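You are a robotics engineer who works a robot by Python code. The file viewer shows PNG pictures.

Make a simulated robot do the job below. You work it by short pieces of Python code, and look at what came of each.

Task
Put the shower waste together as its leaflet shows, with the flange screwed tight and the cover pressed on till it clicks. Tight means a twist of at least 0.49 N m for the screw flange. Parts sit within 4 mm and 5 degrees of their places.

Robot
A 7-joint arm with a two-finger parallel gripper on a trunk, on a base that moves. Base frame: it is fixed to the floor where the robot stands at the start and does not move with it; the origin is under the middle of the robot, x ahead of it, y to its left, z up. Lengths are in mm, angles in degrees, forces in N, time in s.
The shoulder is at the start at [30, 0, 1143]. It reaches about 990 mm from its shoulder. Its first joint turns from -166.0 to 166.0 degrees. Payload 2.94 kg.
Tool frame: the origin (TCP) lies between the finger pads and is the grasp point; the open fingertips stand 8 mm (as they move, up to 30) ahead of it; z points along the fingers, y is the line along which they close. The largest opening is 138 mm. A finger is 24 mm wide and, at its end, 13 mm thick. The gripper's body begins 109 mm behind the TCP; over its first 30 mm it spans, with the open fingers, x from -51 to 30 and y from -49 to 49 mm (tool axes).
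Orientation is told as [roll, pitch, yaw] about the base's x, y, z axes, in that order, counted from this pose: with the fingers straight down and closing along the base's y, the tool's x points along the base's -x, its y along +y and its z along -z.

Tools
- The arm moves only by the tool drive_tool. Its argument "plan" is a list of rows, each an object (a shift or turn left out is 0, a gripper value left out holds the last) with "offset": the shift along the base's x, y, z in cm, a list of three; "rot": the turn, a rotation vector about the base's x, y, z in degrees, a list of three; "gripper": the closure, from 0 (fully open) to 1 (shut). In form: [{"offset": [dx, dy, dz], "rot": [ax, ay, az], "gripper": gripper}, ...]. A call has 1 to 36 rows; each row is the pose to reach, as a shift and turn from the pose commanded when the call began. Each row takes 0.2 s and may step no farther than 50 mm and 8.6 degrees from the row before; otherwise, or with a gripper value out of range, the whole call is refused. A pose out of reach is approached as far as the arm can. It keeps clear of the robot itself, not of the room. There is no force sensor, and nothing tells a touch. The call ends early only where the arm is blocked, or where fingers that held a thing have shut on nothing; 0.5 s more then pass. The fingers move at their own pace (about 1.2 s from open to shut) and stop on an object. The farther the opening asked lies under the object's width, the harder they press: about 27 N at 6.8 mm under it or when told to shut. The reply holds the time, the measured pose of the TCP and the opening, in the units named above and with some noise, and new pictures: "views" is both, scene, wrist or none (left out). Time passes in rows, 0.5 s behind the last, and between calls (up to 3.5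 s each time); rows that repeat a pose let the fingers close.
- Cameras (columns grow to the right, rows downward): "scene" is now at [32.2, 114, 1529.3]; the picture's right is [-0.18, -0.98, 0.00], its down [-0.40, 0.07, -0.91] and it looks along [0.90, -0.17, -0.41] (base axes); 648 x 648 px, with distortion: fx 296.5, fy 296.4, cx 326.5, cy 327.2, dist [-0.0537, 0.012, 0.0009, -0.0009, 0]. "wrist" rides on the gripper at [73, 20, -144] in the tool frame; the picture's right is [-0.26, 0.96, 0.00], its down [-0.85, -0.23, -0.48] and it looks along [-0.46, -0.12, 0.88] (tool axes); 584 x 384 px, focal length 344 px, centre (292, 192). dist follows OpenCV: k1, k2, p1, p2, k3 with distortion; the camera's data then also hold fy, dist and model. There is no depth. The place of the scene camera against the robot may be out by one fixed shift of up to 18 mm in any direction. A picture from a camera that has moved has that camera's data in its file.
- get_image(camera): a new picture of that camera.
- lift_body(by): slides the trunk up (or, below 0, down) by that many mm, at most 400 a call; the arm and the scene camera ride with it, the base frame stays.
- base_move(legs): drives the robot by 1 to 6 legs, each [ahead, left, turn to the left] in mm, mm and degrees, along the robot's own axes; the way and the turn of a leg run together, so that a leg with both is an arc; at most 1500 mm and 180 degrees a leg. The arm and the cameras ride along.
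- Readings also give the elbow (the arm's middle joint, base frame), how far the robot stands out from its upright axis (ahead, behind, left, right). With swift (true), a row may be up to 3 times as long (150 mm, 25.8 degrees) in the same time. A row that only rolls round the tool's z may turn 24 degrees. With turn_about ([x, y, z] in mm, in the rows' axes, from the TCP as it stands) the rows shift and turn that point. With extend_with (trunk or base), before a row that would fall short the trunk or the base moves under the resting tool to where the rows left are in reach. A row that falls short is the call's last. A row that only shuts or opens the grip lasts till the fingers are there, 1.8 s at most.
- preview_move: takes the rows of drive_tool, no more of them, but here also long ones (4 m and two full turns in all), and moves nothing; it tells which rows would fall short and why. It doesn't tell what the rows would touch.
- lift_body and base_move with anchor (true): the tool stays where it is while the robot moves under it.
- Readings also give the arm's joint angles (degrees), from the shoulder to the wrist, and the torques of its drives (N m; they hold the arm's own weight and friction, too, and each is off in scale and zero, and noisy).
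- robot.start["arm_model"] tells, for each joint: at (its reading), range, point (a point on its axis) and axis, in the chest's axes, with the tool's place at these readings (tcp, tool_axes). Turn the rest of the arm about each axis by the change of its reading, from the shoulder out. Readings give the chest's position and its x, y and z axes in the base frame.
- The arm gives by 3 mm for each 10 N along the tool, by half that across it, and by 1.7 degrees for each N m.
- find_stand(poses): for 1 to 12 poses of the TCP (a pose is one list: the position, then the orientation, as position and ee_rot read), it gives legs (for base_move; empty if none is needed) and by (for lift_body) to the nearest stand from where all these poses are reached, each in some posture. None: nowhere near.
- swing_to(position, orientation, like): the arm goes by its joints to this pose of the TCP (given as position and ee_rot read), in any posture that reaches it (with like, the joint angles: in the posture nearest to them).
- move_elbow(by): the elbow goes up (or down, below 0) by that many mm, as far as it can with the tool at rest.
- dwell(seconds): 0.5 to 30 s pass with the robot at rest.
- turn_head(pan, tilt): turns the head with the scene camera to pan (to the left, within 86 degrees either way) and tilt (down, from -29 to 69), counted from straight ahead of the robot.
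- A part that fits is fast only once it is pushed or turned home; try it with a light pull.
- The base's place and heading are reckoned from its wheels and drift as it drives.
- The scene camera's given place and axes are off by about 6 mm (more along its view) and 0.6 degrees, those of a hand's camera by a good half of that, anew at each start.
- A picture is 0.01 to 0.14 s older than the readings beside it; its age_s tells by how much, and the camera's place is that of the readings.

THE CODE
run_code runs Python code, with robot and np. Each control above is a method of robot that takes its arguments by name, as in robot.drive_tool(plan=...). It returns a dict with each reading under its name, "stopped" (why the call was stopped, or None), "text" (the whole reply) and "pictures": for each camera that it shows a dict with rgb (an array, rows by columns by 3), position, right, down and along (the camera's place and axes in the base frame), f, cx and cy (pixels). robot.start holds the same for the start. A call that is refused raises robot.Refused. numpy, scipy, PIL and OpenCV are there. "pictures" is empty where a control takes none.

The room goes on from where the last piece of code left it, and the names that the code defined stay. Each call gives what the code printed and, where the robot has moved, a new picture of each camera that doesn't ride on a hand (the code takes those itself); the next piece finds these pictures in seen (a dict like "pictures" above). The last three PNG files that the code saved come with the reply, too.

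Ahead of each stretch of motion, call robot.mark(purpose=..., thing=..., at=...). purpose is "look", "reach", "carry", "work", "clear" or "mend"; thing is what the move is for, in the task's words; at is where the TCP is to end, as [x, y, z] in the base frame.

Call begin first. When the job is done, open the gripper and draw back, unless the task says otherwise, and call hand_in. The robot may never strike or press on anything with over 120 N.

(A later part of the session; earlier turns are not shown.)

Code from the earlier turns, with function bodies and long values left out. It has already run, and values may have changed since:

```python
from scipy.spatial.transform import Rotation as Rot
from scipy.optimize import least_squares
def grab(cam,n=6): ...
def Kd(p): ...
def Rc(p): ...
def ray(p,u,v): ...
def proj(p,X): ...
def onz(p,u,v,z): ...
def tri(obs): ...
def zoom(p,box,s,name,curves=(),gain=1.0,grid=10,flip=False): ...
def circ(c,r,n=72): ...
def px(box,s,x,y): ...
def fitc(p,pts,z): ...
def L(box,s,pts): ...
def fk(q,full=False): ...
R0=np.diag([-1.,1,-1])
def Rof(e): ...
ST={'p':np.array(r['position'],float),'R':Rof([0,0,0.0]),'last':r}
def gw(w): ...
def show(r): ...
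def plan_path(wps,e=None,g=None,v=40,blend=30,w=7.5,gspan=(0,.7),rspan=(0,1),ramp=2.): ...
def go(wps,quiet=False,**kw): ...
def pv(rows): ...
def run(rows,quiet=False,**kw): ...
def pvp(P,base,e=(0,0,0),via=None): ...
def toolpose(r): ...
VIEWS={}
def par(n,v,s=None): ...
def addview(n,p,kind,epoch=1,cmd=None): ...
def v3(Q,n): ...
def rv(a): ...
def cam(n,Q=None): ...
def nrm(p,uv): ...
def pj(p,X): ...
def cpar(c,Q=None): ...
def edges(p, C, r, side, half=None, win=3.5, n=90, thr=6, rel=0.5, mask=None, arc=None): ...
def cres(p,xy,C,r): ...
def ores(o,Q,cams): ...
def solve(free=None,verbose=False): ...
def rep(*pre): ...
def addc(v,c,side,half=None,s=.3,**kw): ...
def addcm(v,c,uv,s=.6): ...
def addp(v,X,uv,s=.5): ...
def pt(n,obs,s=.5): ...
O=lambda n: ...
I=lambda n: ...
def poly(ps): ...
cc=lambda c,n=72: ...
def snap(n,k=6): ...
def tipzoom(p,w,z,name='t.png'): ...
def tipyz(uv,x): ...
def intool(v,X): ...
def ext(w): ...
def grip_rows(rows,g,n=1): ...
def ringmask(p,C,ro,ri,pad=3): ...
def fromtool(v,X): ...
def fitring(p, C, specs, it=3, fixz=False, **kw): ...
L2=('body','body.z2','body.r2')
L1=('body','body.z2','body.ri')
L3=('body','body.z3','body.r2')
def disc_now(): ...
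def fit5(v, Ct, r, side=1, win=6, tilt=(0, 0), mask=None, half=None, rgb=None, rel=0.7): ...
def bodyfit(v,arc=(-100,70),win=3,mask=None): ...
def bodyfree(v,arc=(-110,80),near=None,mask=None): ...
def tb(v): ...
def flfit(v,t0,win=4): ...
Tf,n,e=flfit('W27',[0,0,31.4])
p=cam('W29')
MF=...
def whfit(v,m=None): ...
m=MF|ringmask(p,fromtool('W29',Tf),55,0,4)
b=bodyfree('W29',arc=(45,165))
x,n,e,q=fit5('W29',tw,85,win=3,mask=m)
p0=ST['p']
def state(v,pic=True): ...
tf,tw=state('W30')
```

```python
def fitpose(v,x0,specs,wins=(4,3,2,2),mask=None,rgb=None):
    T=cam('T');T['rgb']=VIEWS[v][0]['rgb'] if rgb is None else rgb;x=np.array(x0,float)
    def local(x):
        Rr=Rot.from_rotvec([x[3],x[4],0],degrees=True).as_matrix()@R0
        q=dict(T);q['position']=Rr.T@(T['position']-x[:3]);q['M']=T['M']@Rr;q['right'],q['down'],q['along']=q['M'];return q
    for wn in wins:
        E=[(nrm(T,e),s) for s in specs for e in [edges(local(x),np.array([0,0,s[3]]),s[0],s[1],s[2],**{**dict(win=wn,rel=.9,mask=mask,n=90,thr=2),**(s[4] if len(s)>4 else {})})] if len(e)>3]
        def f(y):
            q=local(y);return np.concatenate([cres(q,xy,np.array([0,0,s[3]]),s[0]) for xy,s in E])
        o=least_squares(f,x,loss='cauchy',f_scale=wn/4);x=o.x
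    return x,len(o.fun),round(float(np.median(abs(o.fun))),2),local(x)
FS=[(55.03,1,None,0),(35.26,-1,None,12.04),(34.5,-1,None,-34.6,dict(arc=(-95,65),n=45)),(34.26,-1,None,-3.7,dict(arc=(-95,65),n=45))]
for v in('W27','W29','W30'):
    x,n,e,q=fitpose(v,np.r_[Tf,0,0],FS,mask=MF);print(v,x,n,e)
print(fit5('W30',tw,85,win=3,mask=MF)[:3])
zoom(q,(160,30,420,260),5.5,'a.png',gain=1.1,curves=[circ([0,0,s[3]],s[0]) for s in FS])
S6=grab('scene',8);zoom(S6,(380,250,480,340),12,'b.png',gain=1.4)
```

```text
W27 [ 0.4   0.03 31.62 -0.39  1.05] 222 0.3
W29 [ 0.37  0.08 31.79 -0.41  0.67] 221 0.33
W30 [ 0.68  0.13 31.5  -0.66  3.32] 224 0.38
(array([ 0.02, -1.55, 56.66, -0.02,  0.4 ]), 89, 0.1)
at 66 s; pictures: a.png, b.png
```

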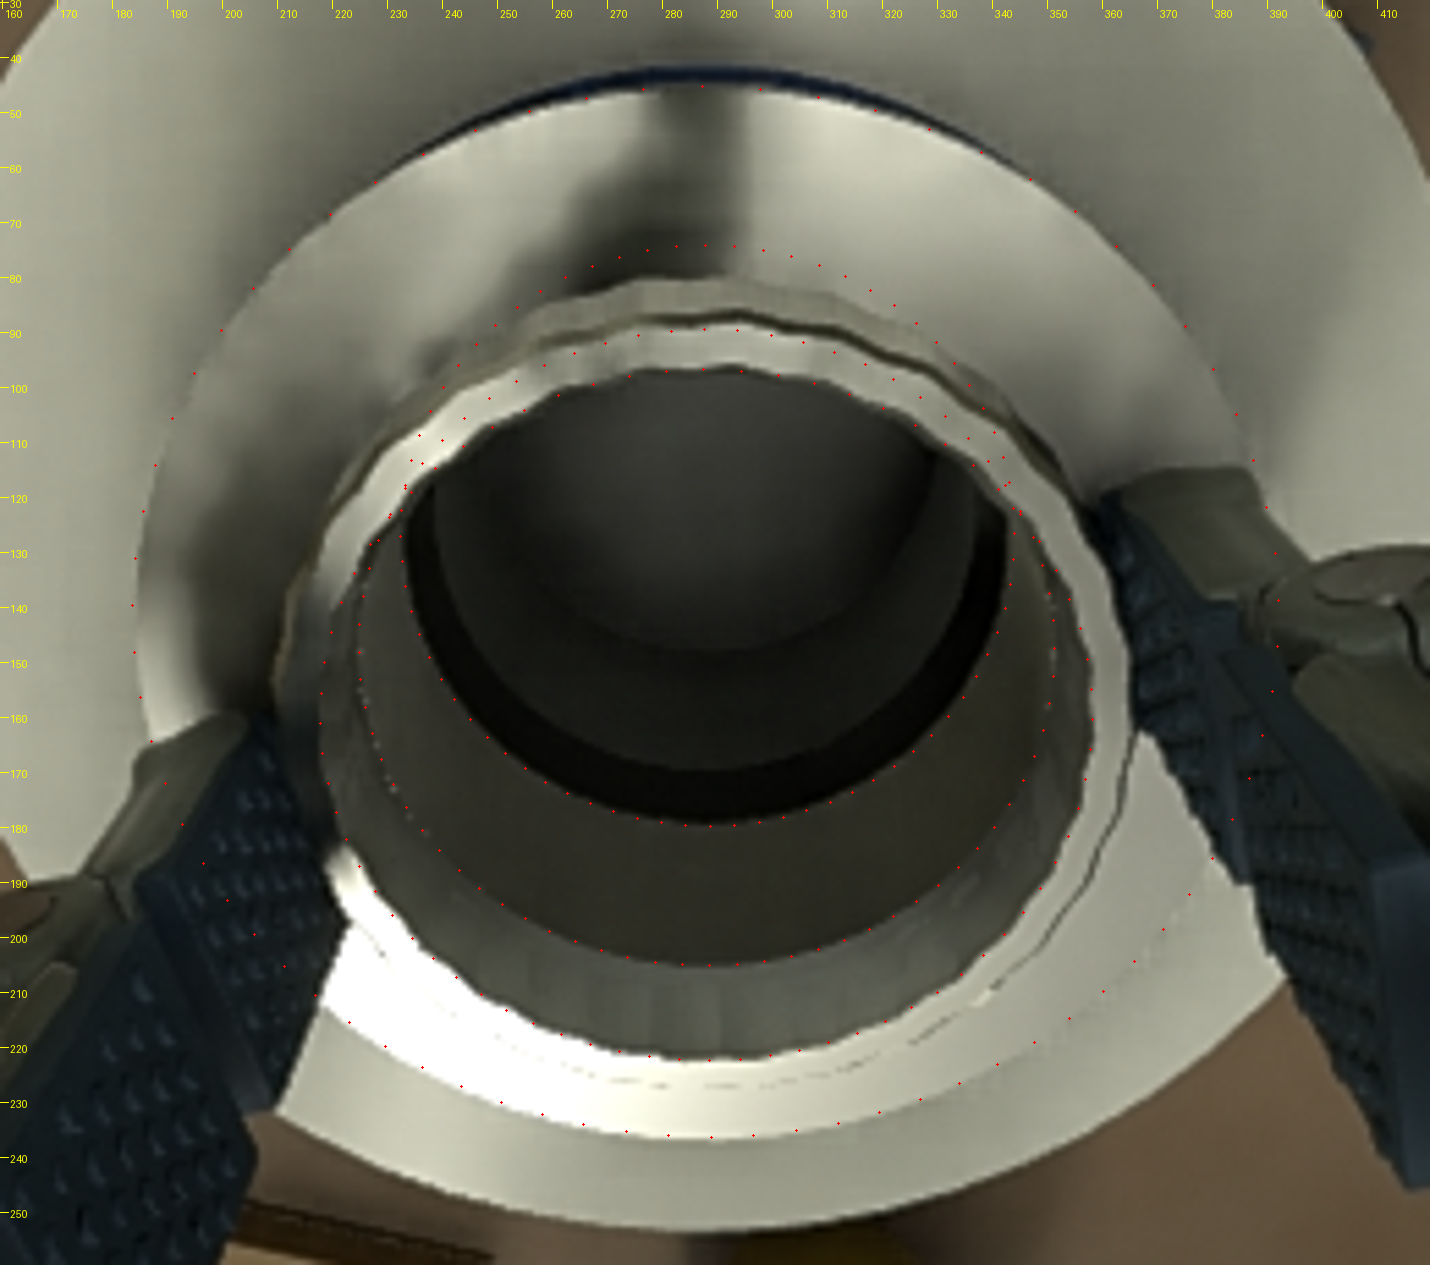

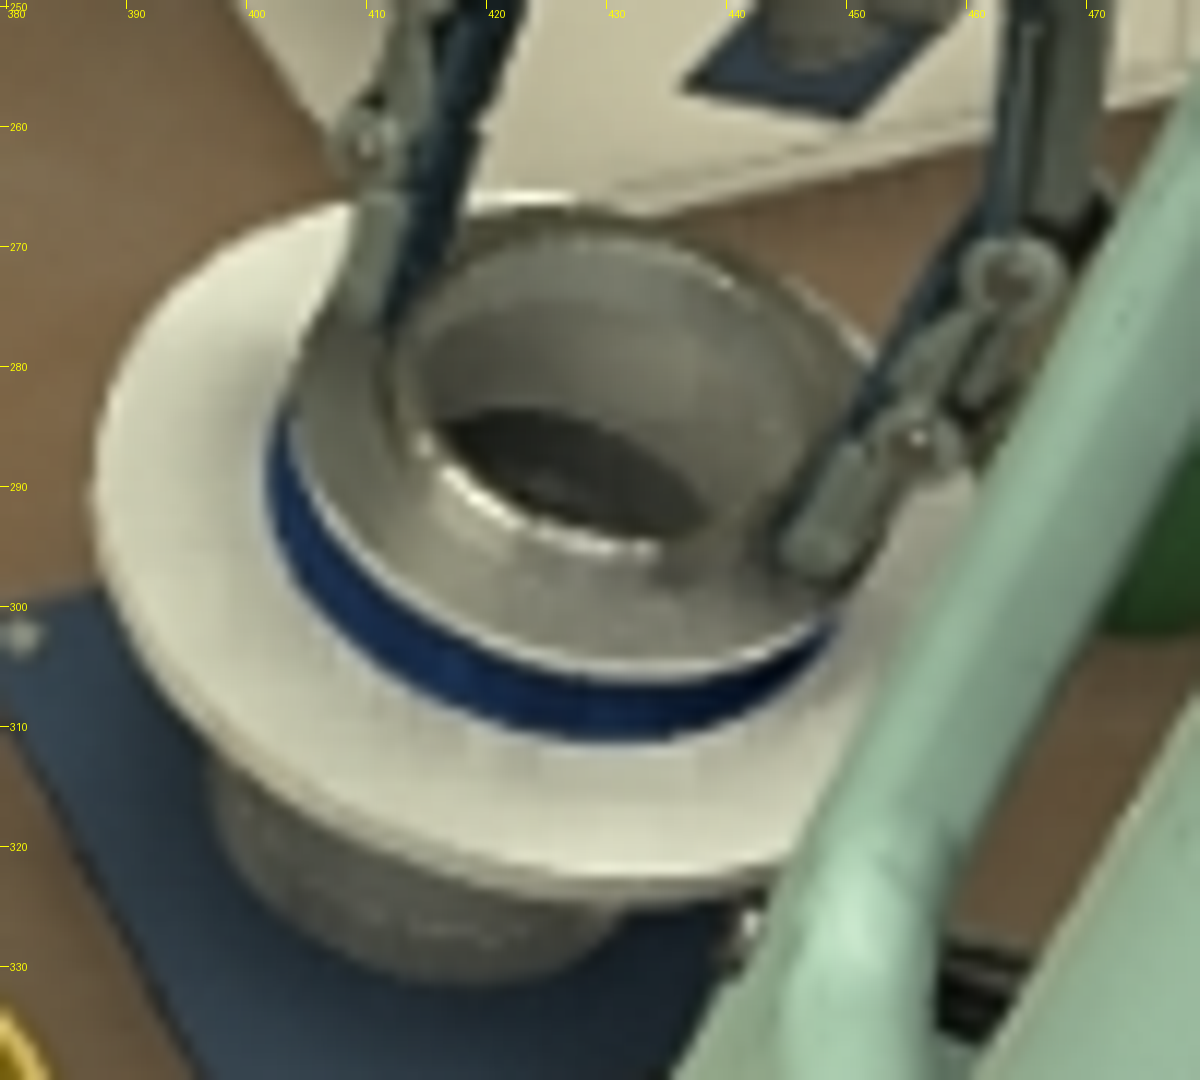

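```python
def state(v,pic=True):
    global XF
    snap(v,4);p=cam(v);XF,n,e,q=fitpose(v,XF,FS,mask=MF);tw,n2,e2=whfit(v,MF|ringmask(p,fromtool(v,XF[:3]),55,0,4))
    print(v,'flange',XF,e,'white',tw,e2,'white-flange(base)',tb(tw-XF[:3]),'gap',round(tw[2]-XF[2]-9.2,2))
    if pic: zoom(p,(100,0,480,300),3.5,'a.png',gain=1.4,curves=[cc(L2),cc(L3)])
    return tw
XF=x
p0=ST['p']
r=go([p0+tb([-1.3,-.3,1]),p0+tb([-1.0,-.3,8])],v=3,blend=1,ramp=1)
tw=state('W31');print(bodyfree('W31',arc=(45,165)))
```

```text
{'stopped': None, 'time_s': 66.9, 'position': [532.4, -227.2, 1006.9], 'ee_rot': [0.0, -0.3, 120.0], 'gripper_width': 79.2, 'joint angles': [55.9, 15.0, 18.6, 116.8, -6.0, 49.3, -153.9], 'joint torques': [-0.92, -8.18, 0.71, -5.3, -0.08, -0.15, 0.07], 'elbow': [295.9, -68.0, 1484.5], 'robot x, y, heading': [190.7, 29.6, 0.0], 'chest position': [187.5, 29.1, 1143.1], 'head pan, tilt': [-20.0, 56.0]}
{"joints allow a turn about the tool's z of": [360.0, -20.0]}
cmd [ 532.66 -227.98 1005.  ] [  0.   0. 120.]
W31 reading-cmd [1.56 0.1  2.3 ] [ 0.32  0.02 -0.  ]
W31 flange [ 0.45  0.09 31.73 -0.22  1.21] 0.32 white [ 0.97 -0.77 50.45] 0.11 white-flange(base) [  1.01  -0.02 -18.72] gap 9.52
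(array([ 2.23,  0.52, 60.54]), 171, 0.21)
at 67 s; pictures: scene, a.png
```

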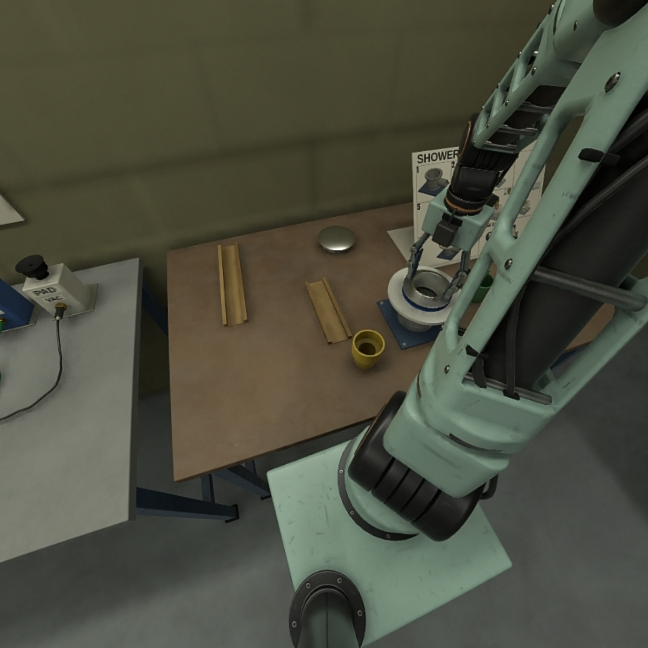

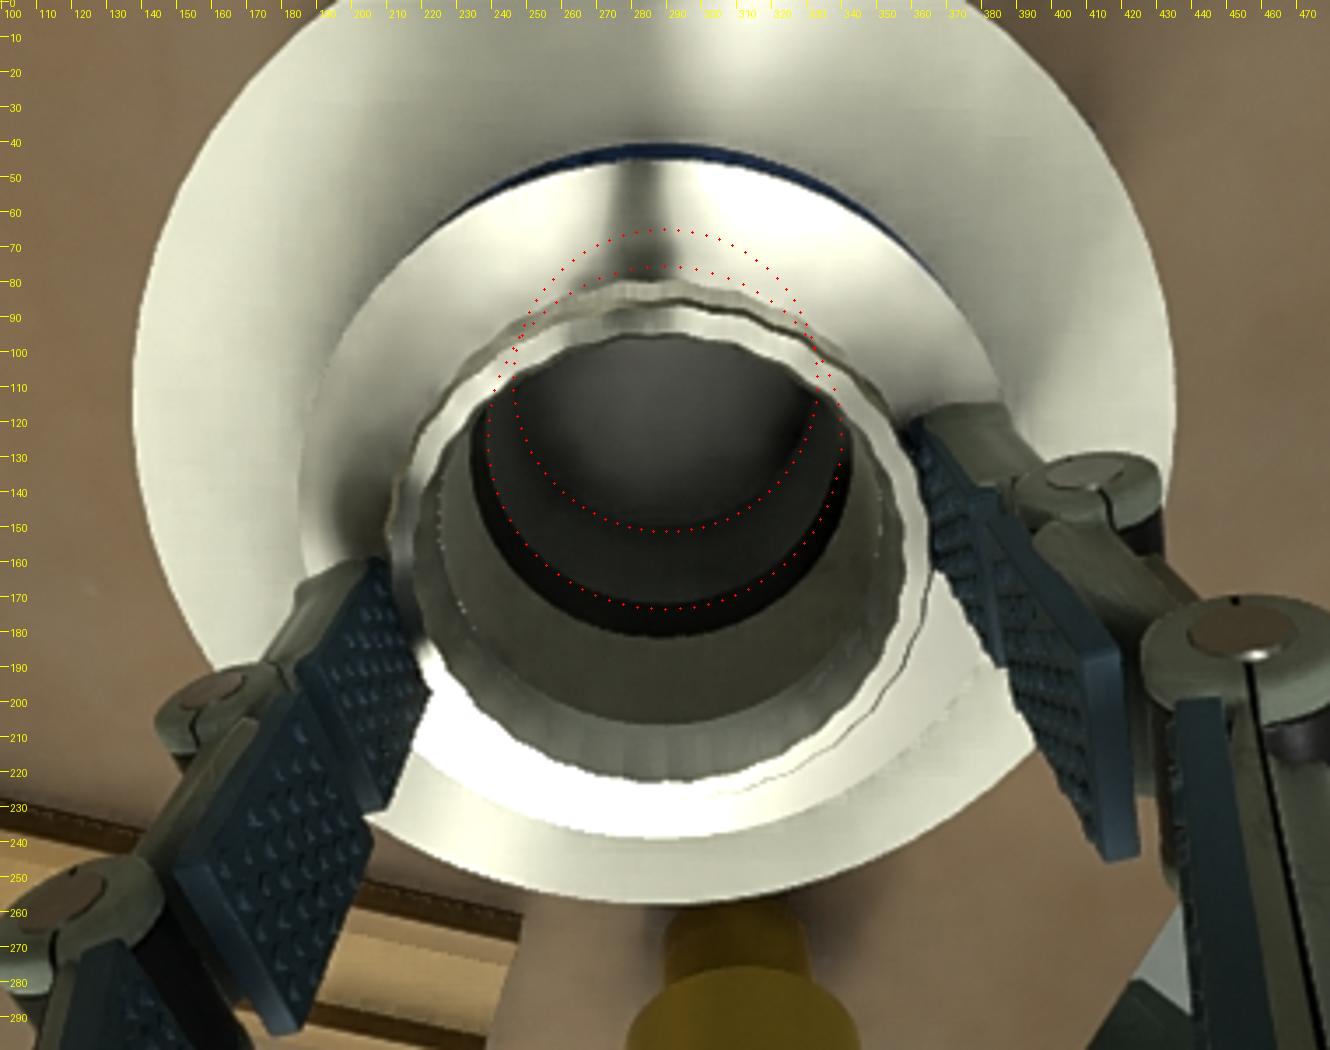

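```python
def turn(deg,dz,step=18,dxy=(0,0)):
    n=int(np.ceil(abs(deg)/step));n+=1 if n>2 else 0
    k=np.arange(n)+.5;sp=np.minimum(1,np.minimum(k,n-k));u=np.cumsum(sp)/sp.sum()
    return run([{'offset':[dxy[0]*x/10,dxy[1]*x/10,dz*x/10],'rot':[0,0,-deg*x]} for x in u])
robot.mark(purpose='work',thing='screw flange',at=[533,-228,997])
r=turn(90,-.8,step=15,dxy=(.2,-.4))
tw=state('W32')
```

```text
{'stopped': None, 'time_s': 68.7, 'position': [532.5, -226.6, 1005.7], 'ee_rot': [-0.1, -0.2, 30.2], 'gripper_width': 79.2, 'joint angles': [42.9, 14.1, 3.9, 117.3, -1.0, 48.5, -68.7], 'joint torques': [-1.02, -9.31, 0.29, -5.33, 0.21, -0.4, 0.08], 'elbow': [306.4, -54.6, 1485.0], 'robot x, y, heading': [190.7, 29.6, 0.0], 'chest position': [187.4, 29.1, 1143.0], 'head pan, tilt': [-20.0, 56.0]}
{"joints allow a turn about the tool's z of": [300.0, -110.0]}
cmd [ 532.86 -228.38 1004.2 ] [ 0.  0. 30.]
W32 reading-cmd [-0.14  1.26  1.9 ] [ 0.02 -0.3   0.35]
W32 flange [ 0.5   0.11 31.38 -0.39  1.52] 0.37 white [-0.34 -0.32 49.69] 0.1 white-flange(base) [  0.94   0.05 -18.32] gap 9.12
at 69 s; pictures: scene, a.png
```

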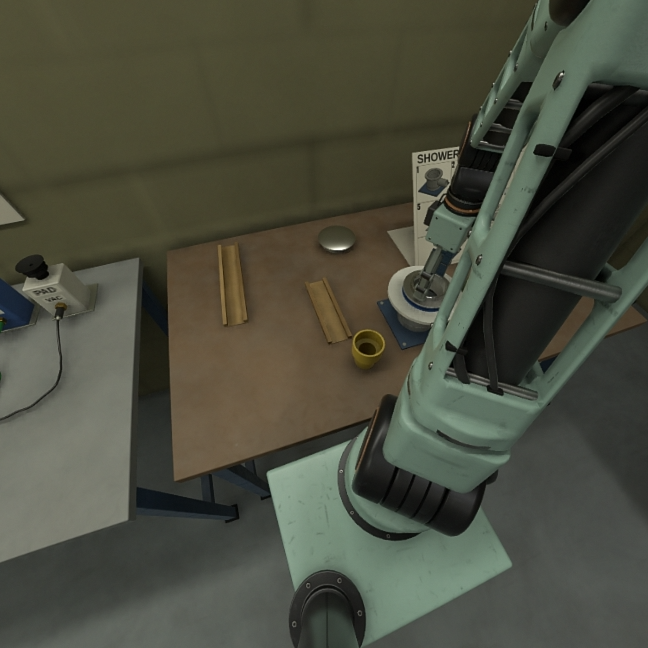

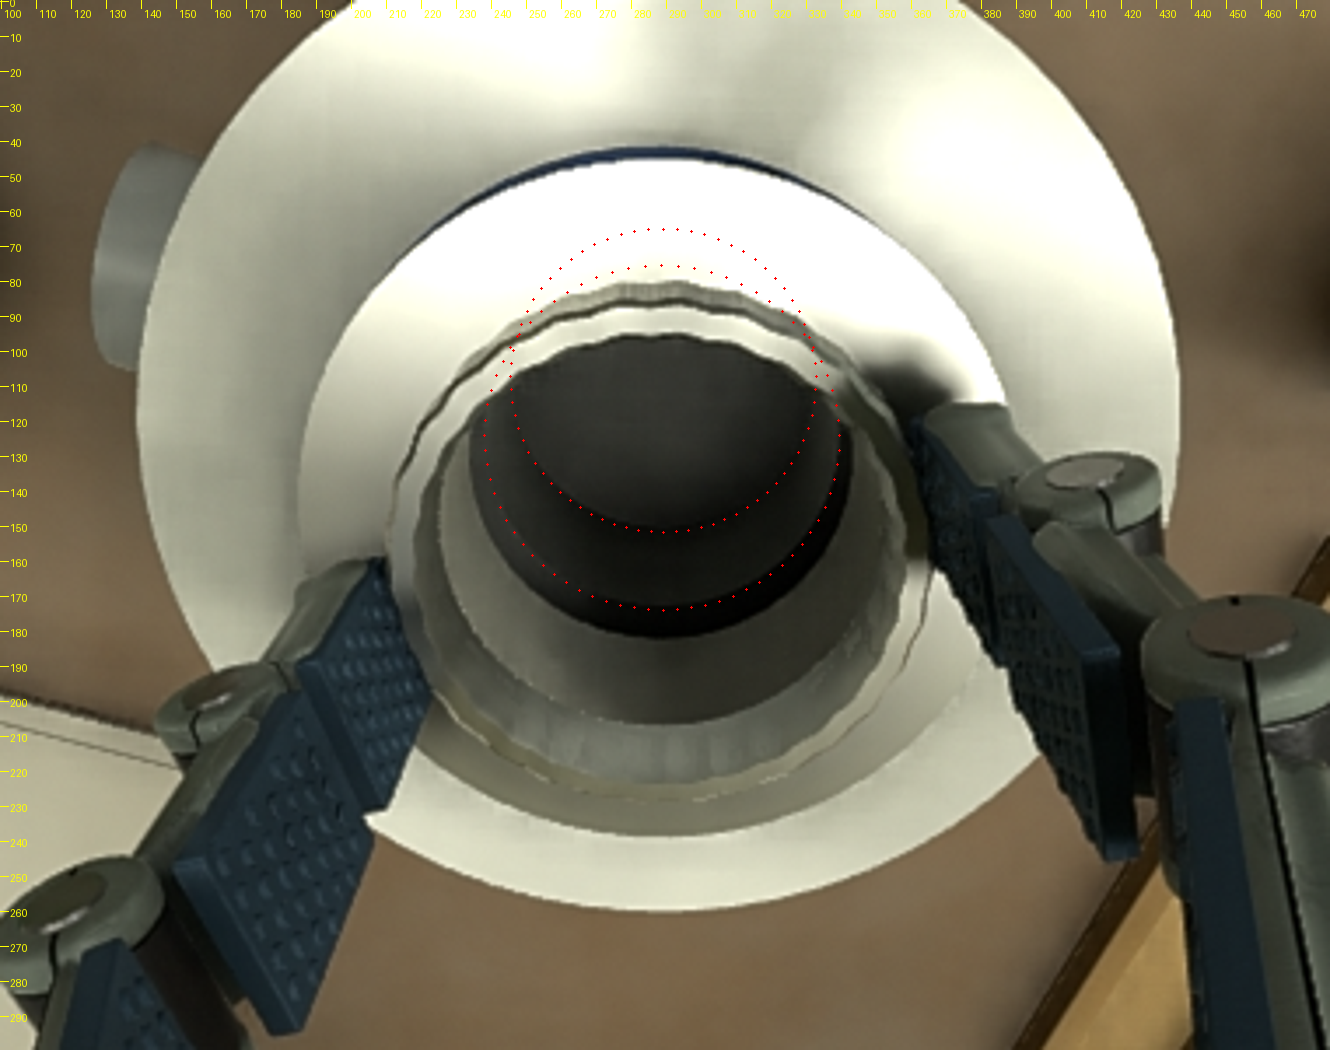

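```python
r=turn(240,-2.0,step=20)
tw=state('W33')
```

```text
{'stopped': None, 'time_s': 71.6, 'position': [533.6, -227.2, 1004.9], 'ee_rot': [-0.1, -0.2, 150.4], 'gripper_width': 79.2, 'joint angles': [9.3, 17.1, -34.4, 117.0, 12.7, 49.6, 158.8], 'joint torques': [-1.05, -8.56, -1.21, -5.4, 0.2, -0.26, 0.07], 'elbow': [347.2, -11.2, 1479.6], 'robot x, y, heading': [190.7, 29.6, 0.0], 'chest position': [187.5, 29.1, 1142.8], 'head pan, tilt': [-20.0, 56.0]}
{"joints allow a turn about the tool's z of": [60.0, -350.0]}
cmd [ 532.86 -228.38 1002.2 ] [  0.   0. 150.]
W33 reading-cmd [0.02 1.9  2.6 ] [0.16 0.11 0.43]
W33 flange [ 0.46  0.09 31.69 -0.35  1.2 ] 0.31 white [ 1.23 -0.46 47.68] 0.1 white-flange(base) [  0.94   0.09 -15.99] gap 6.79
at 72 s; pictures: scene, a.png
```

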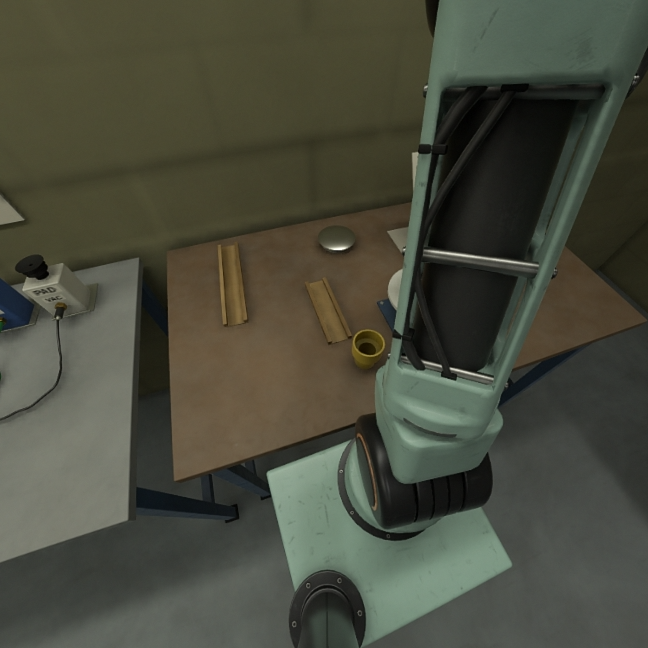

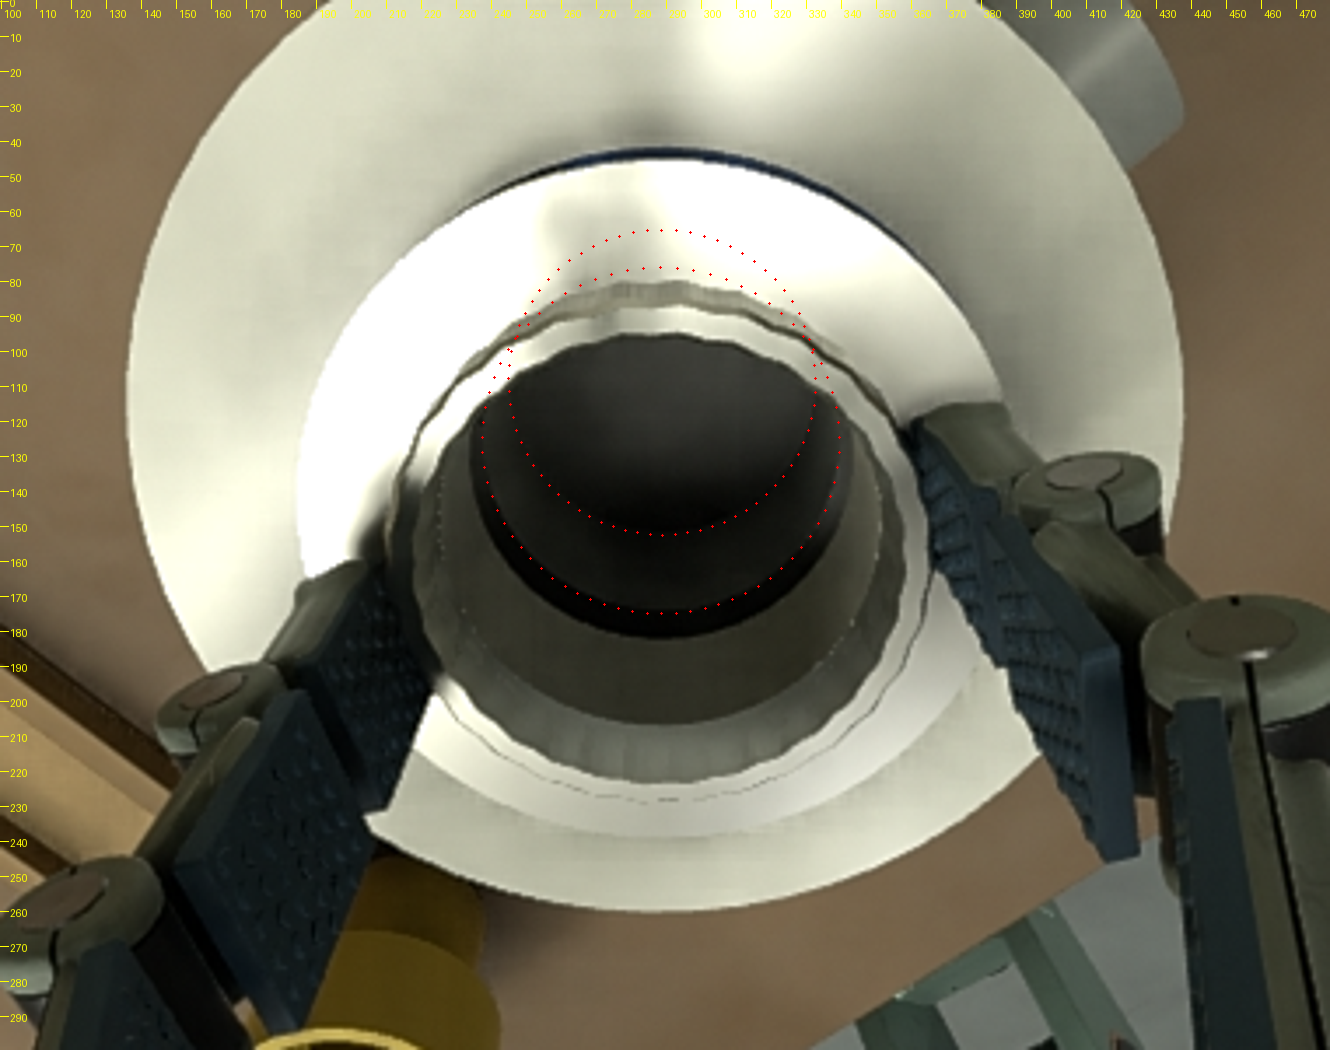

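```python
def regrip(deg,up):
    rows=[{'offset':[0,0,up/10]}] if up>.5 else []
    rows.append({'offset':[0,0,up/10],'gripper':gw(90)})
    n=int(np.ceil(deg/23.5))+1;k=np.arange(n)+.5;sp=np.minimum(1,np.minimum(k,n-k));u=np.cumsum(sp)/sp.sum()
    rows+=[{'offset':[0,0,up/10],'rot':[0,0,deg*x]} for x in u]
    return run(rows)
robot.mark(purpose='work',thing='screw flange',at=[533,-228,1001])
r=regrip(330,2.2)
tw=state('W34')
```

```text
{'stopped': None, 'time_s': 75.7, 'position': [532.8, -229.3, 1004.5], 'ee_rot': [0.0, 0.0, 120.2], 'gripper_width': 89.6, 'joint angles': [55.8, 15.2, 18.6, 117.0, -6.4, 48.9, -153.8], 'joint torques': [-0.26, -10.4, 1.1, -6.55, -0.07, 0.04, 0.0], 'elbow': [296.4, -66.8, 1482.1], 'robot x, y, heading': [190.7, 29.7, 0.0], 'chest position': [187.8, 28.9, 1142.7], 'head pan, tilt': [-20.0, 56.0]}
{"joints allow a turn about the tool's z of": [360.0, -20.0]}
cmd [ 532.86 -228.38 1004.4 ] [  0.   0. 120.]
W34 reading-cmd [ 0.76  0.8  -0.1 ] [0.05 0.16 0.36]
W34 flange [ 0.15  0.17 32.07 -0.1   0.87] 0.33 white [ 0.55 -0.84 47.77] 0.1 white-flange(base) [  1.08   0.15 -15.7 ] gap 6.5
at 76 s; pictures: scene, a.png
```

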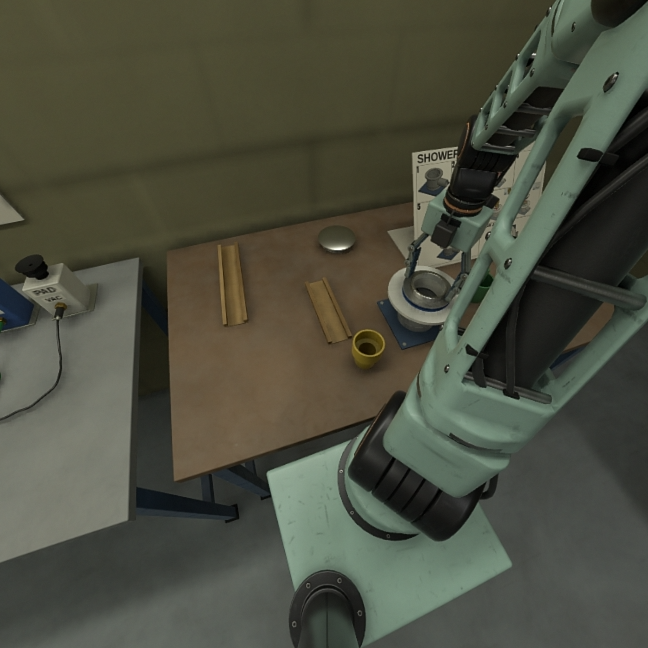

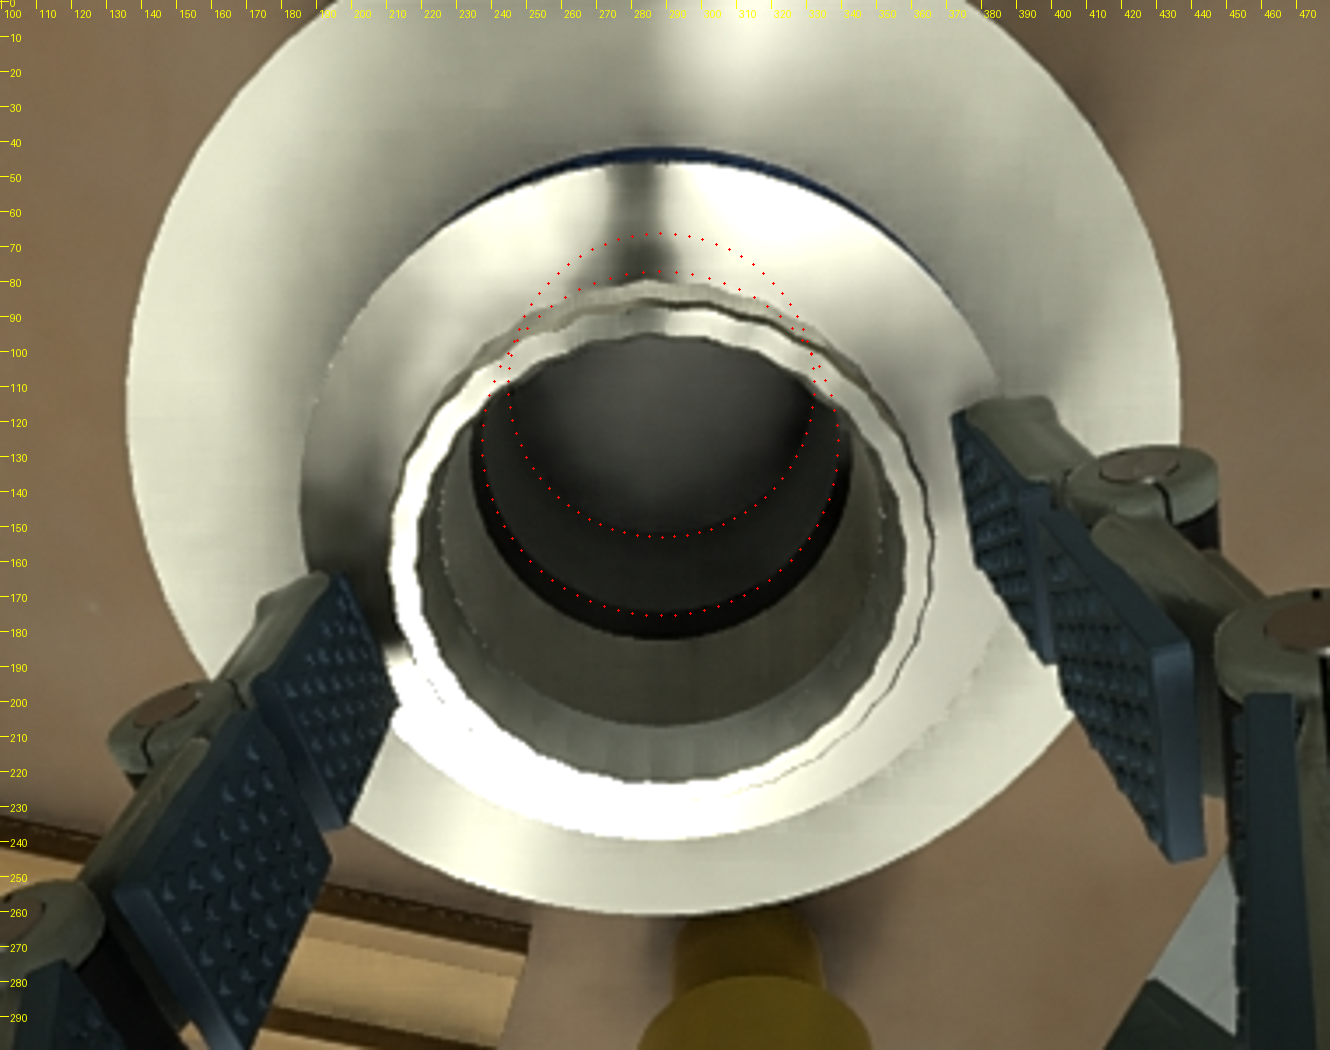

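```python
def turn(deg,dz,step=20,close=False):
    n=int(np.ceil(abs(deg)/step));n+=1 if n>2 else 0
    k=np.arange(n)+.5;sp=np.minimum(1,np.minimum(k,n-k));u=np.cumsum(sp)/sp.sum()
    return run(([{'gripper':1.0}] if close else [])+[{'offset':[0,0,dz*x/10],'rot':[0,0,-deg*x]} for x in u])
r=turn(180,-1.8,close=True)
if abs(r['joint torques'][6])<.25: r=turn(160,-1.33)
tw=state('W35')
if abs(r['joint torques'][6])<.25:
    r=regrip(340,.3);tw=state('W36')
```

```text
{'stopped': None, 'time_s': 78.5, 'position': [532.4, -227.8, 1003.2], 'ee_rot': [0.0, 0.1, -60.1], 'gripper_width': 80.0, 'joint angles': [29.6, 14.7, -11.0, 117.4, 3.8, 48.3, 17.5], 'joint torques': [-1.03, -10.85, -0.05, -7.58, 0.34, -0.53, 0.07], 'elbow': [321.3, -37.7, 1482.0], 'robot x, y, heading': [190.7, 29.6, 0.0], 'chest position': [187.6, 29.0, 1142.6], 'head pan, tilt': [-20.0, 56.0]}
{"joints allow a turn about the tool's z of": [210.0, -200.0]}
cmd [ 532.86 -228.38 1002.6 ] [  0.   0. -60.]
{'stopped': None, 'time_s': 80.6, 'position': [533.8, -227.8, 1001.4], 'ee_rot': [0.1, 0.3, 139.8], 'gripper_width': 80.0, 'joint angles': [7.5, 17.6, -36.5, 117.5, 13.8, 48.8, 168.4], 'joint torques': [-0.42, -8.71, -1.49, -5.6, 0.08, -0.06, 0.06], 'elbow': [350.3, -9.5, 1475.9], 'robot x, y, heading': [190.7, 29.6, 0.0], 'chest position': [187.7, 29.1, 1143.0], 'head pan, tilt': [-20.0, 56.0]}
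{"joints allow a turn about the tool's z of": [50.0, -360.0]}
cmd [ 532.86 -228.38 1001.27] [  0.   0. 140.]
W35 reading-cmd [-0.33  1.93  0.73] [-0.07 -0.17 -0.07]
W35 flange [-0.23  0.11 31.72 -0.1   0.98] 0.31 white [ 0.27 -0.67 44.77] 0.11 white-flange(base) [  0.89   0.28 -13.05] gap 3.85
{'stopped': None, 'time_s': 84.6, 'position': [533.9, -227.6, 1001.7], 'ee_rot': [0.1, 0.0, 120.1], 'gripper_width': 90.1, 'joint angles': [56.3, 15.5, 19.3, 117.2, -6.8, 48.5, -153.3], 'joint torques': [-0.43, -10.3, 1.08, -6.38, -0.03, -0.02, 0.0], 'elbow': [298.3, -70.5, 1481.3], 'robot x, y, heading': [190.7, 29.6, 0.0], 'chest position': [187.8, 28.9, 1143.0], 'head pan, tilt': [-20.0, 56.0]}
{"joints allow a turn about the tool's z of": [360.0, -20.0]}
cmd [ 532.86 -228.38 1001.57] [  0.   0. 120.]
W36 reading-cmd [-0.34  2.7   1.23] [0.04 0.2  0.23]
W36 flange [-0.23  0.09 32.27 -0.04  0.9 ] 0.32 white [ 0.16 -0.82 45.12] 0.1 white-flange(base) [  0.98   0.12 -12.85] gap 3.65
at 85 s; pictures: scene, a.png
```

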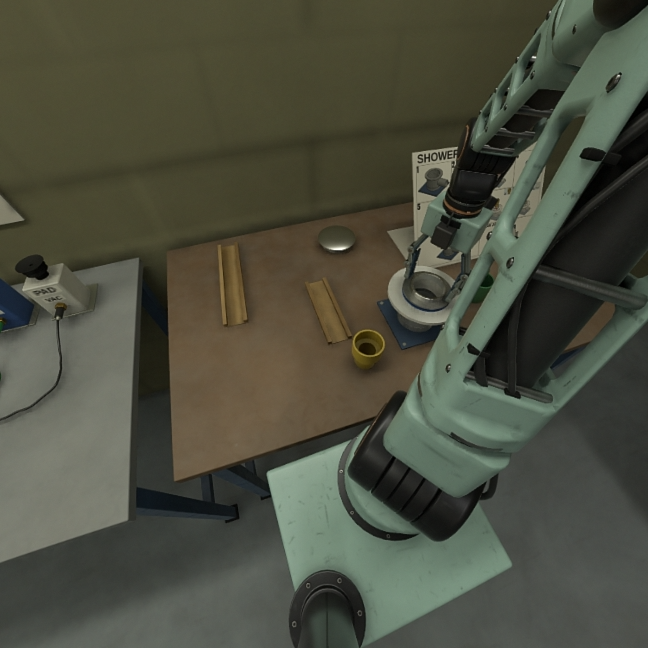

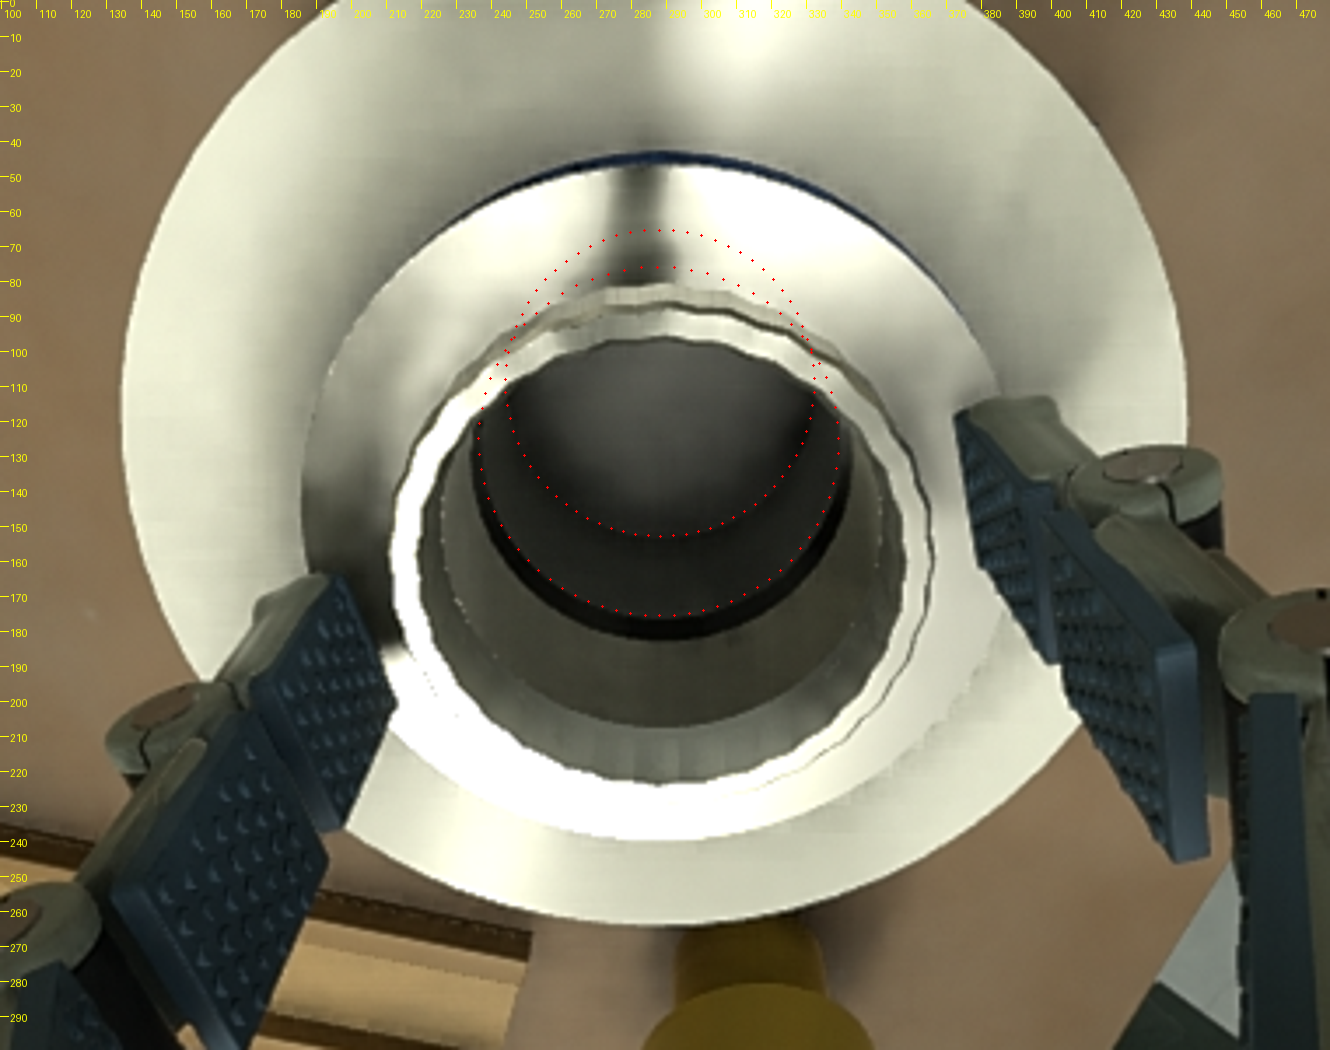

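```python
def brief(r): print(r['time_s'],r['position'],r['ee_rot'],r['gripper_width'],'j7',r['joint angles'][6],'T',r['joint torques'],'cmdyaw',round(ST['R'].as_euler('xyz',degrees=True)[2],1))
def turn(deg,dz,step=20,close=False):
    n=int(np.ceil(abs(deg)/step));n+=1 if n>2 else 0
    k=np.arange(n)+.5;sp=np.minimum(1,np.minimum(k,n-k));u=np.cumsum(sp)/sp.sum()
    r=run(([{'gripper':1.0}] if close else [])+[{'offset':[0,0,dz*x/10],'rot':[0,0,-deg*x]} for x in u],quiet=True);brief(r);return r
r=turn(200,-2.1,close=True);tot=200
while tot<340 and abs(r['joint torques'][6])<.2:
    r=turn(35,-.29);tot+=35
print(tot);tw=state('W37')
```

```text
87.8 [533.0, -226.6, 1000.7] [0.0, -0.2, -80.2] 79.6 j7 36.5 T [-1.05, -10.45, -0.02, -6.23, 0.38, -0.57, -0.03] cmdyaw -80.0
88.5 [533.2, -226.7, 1000.4] [0.1, 0.0, -115.1] 79.6 j7 70.2 T [-0.78, -9.62, -0.33, -7.04, 0.18, -0.29, 0.07] cmdyaw -115.0
89.3 [532.3, -226.9, 999.6] [0.1, 0.1, -150.3] 79.6 j7 102.7 T [0.56, -9.3, -1.66, -6.2, -0.41, -0.38, -0.02] cmdyaw -150.0
90.2 [532.3, -227.0, 999.2] [-0.1, 0.2, 175.1] 79.6 j7 134.9 T [0.73, -10.41, -2.05, -6.58, -0.04, -0.17, -0.16] cmdyaw 175.0
91.0 [533.4, -227.8, 999.4] [-0.1, -0.1, 139.9] 79.6 j7 167.2 T [-0.17, -9.68, -1.51, -6.2, 0.03, -0.04, -0.04] cmdyaw 140.0
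340
W37 reading-cmd [0.57 1.83 1.39] [ 0.11 -0.06 -0.09]
W37 flange [ 0.17  0.14 31.87 -0.48  1.22] 0.3 white [ 0.88 -0.57 42.24] 0.1 white-flange(base) [  1.     0.08 -10.37] gap 1.17
at 91 s; pictures: scene, a.png
```

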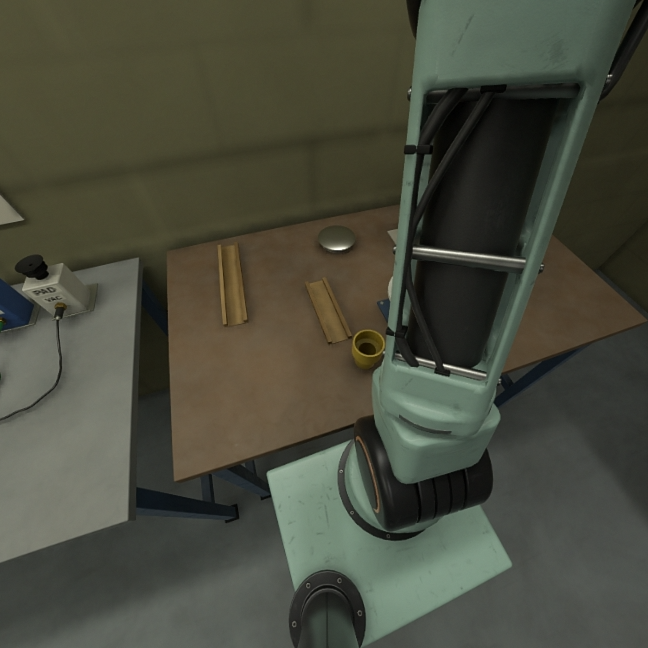

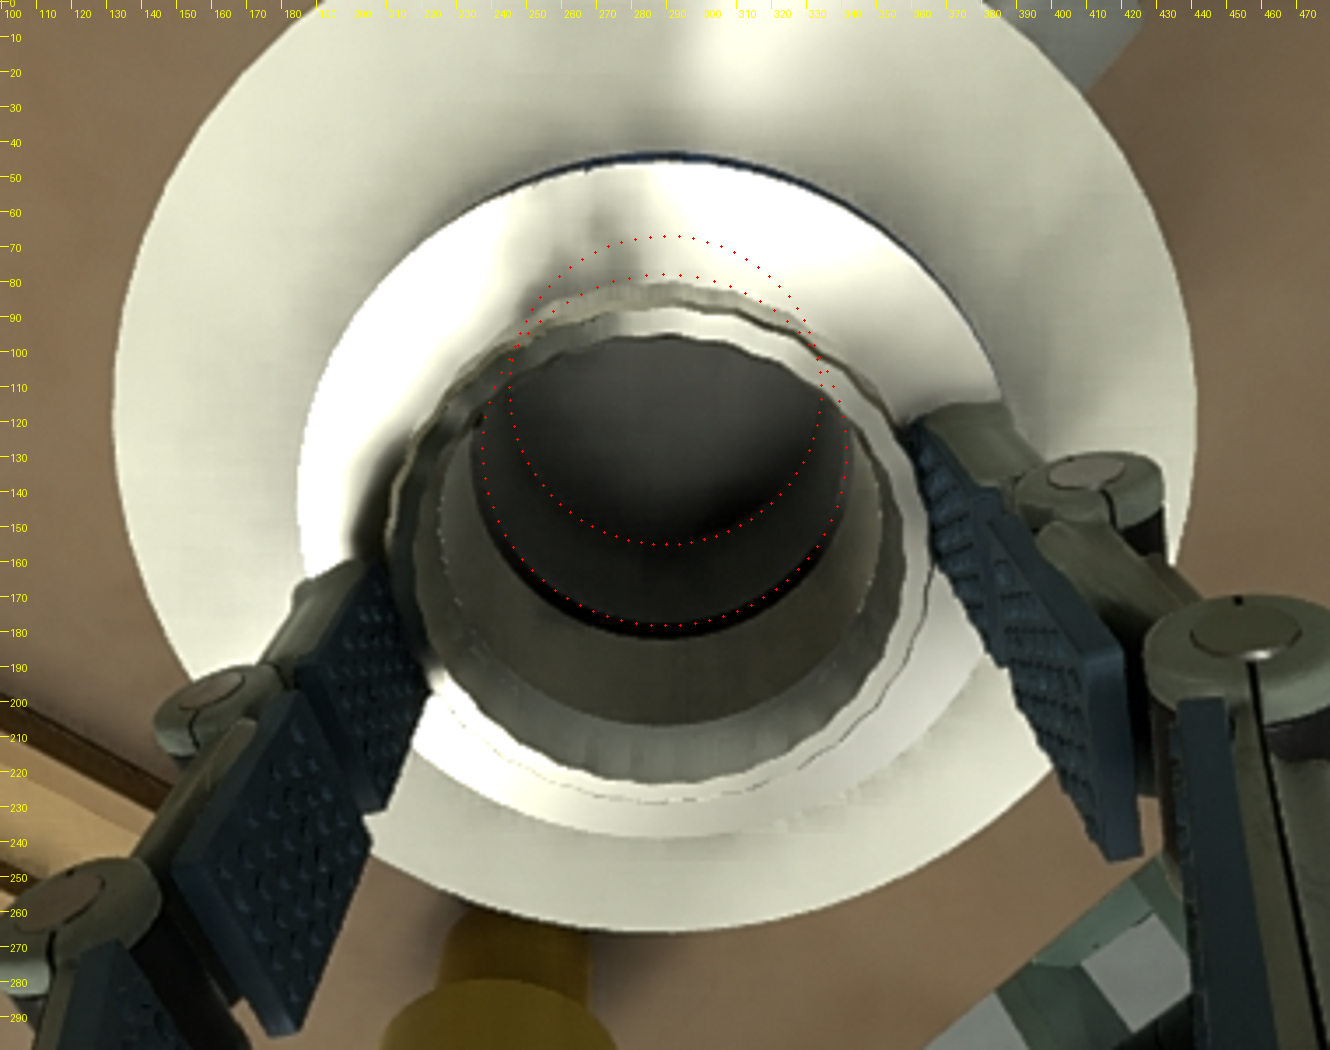

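```python
r=regrip(270,.5)
r=turn(50,-.8,close=True);tot=50
while tot<260 and abs(r['joint torques'][6])<.22:
    r=turn(20,-.15,step=10);tot+=20
print(tot);tw=state('W38')
```

```text
{'stopped': None, 'time_s': 94.4, 'position': [533.5, -227.9, 999.1], 'ee_rot': [-0.2, 0.1, 50.0], 'gripper_width': 90.1, 'joint angles': [47.0, 15.0, 8.6, 117.7, -3.0, 47.3, -86.7], 'joint torques': [-0.79, -10.52, 0.45, -6.32, -0.02, -0.04, 0.02], 'elbow': [304.6, -56.4, 1482.4], 'robot x, y, heading': [190.7, 29.7, 0.0], 'chest position': [187.8, 28.9, 1142.7], 'head pan, tilt': [-20.0, 56.0]}
{"joints allow a turn about the tool's z of": [320.0, -140.0]}
cmd [ 532.86 -228.38  998.81] [ 0.  0. 50.]
96.3 [533.8, -227.3, 999.1] [-0.2, -0.1, -0.3] 79.7 j7 -38.9 T [-0.04, -10.68, 0.25, -6.51, 0.21, 0.11, -0.19] cmdyaw 0.0
97.0 [533.9, -227.3, 999.0] [0.0, 0.0, -19.5] 79.7 j7 -20.6 T [-0.42, -10.97, -0.34, -6.31, 0.07, -0.04, 0.45] cmdyaw -20.0
70
W38 reading-cmd [-0.5   1.52  1.64] [-0.14  0.13  0.56]
W38 flange [ 0.32  0.09 31.69 -0.33  1.01] 0.4 white [-0.56  0.46 41.26] 0.1 white-flange(base) [ 0.95  0.04 -9.57] gap 0.37
at 97 s; pictures: scene, a.png
```

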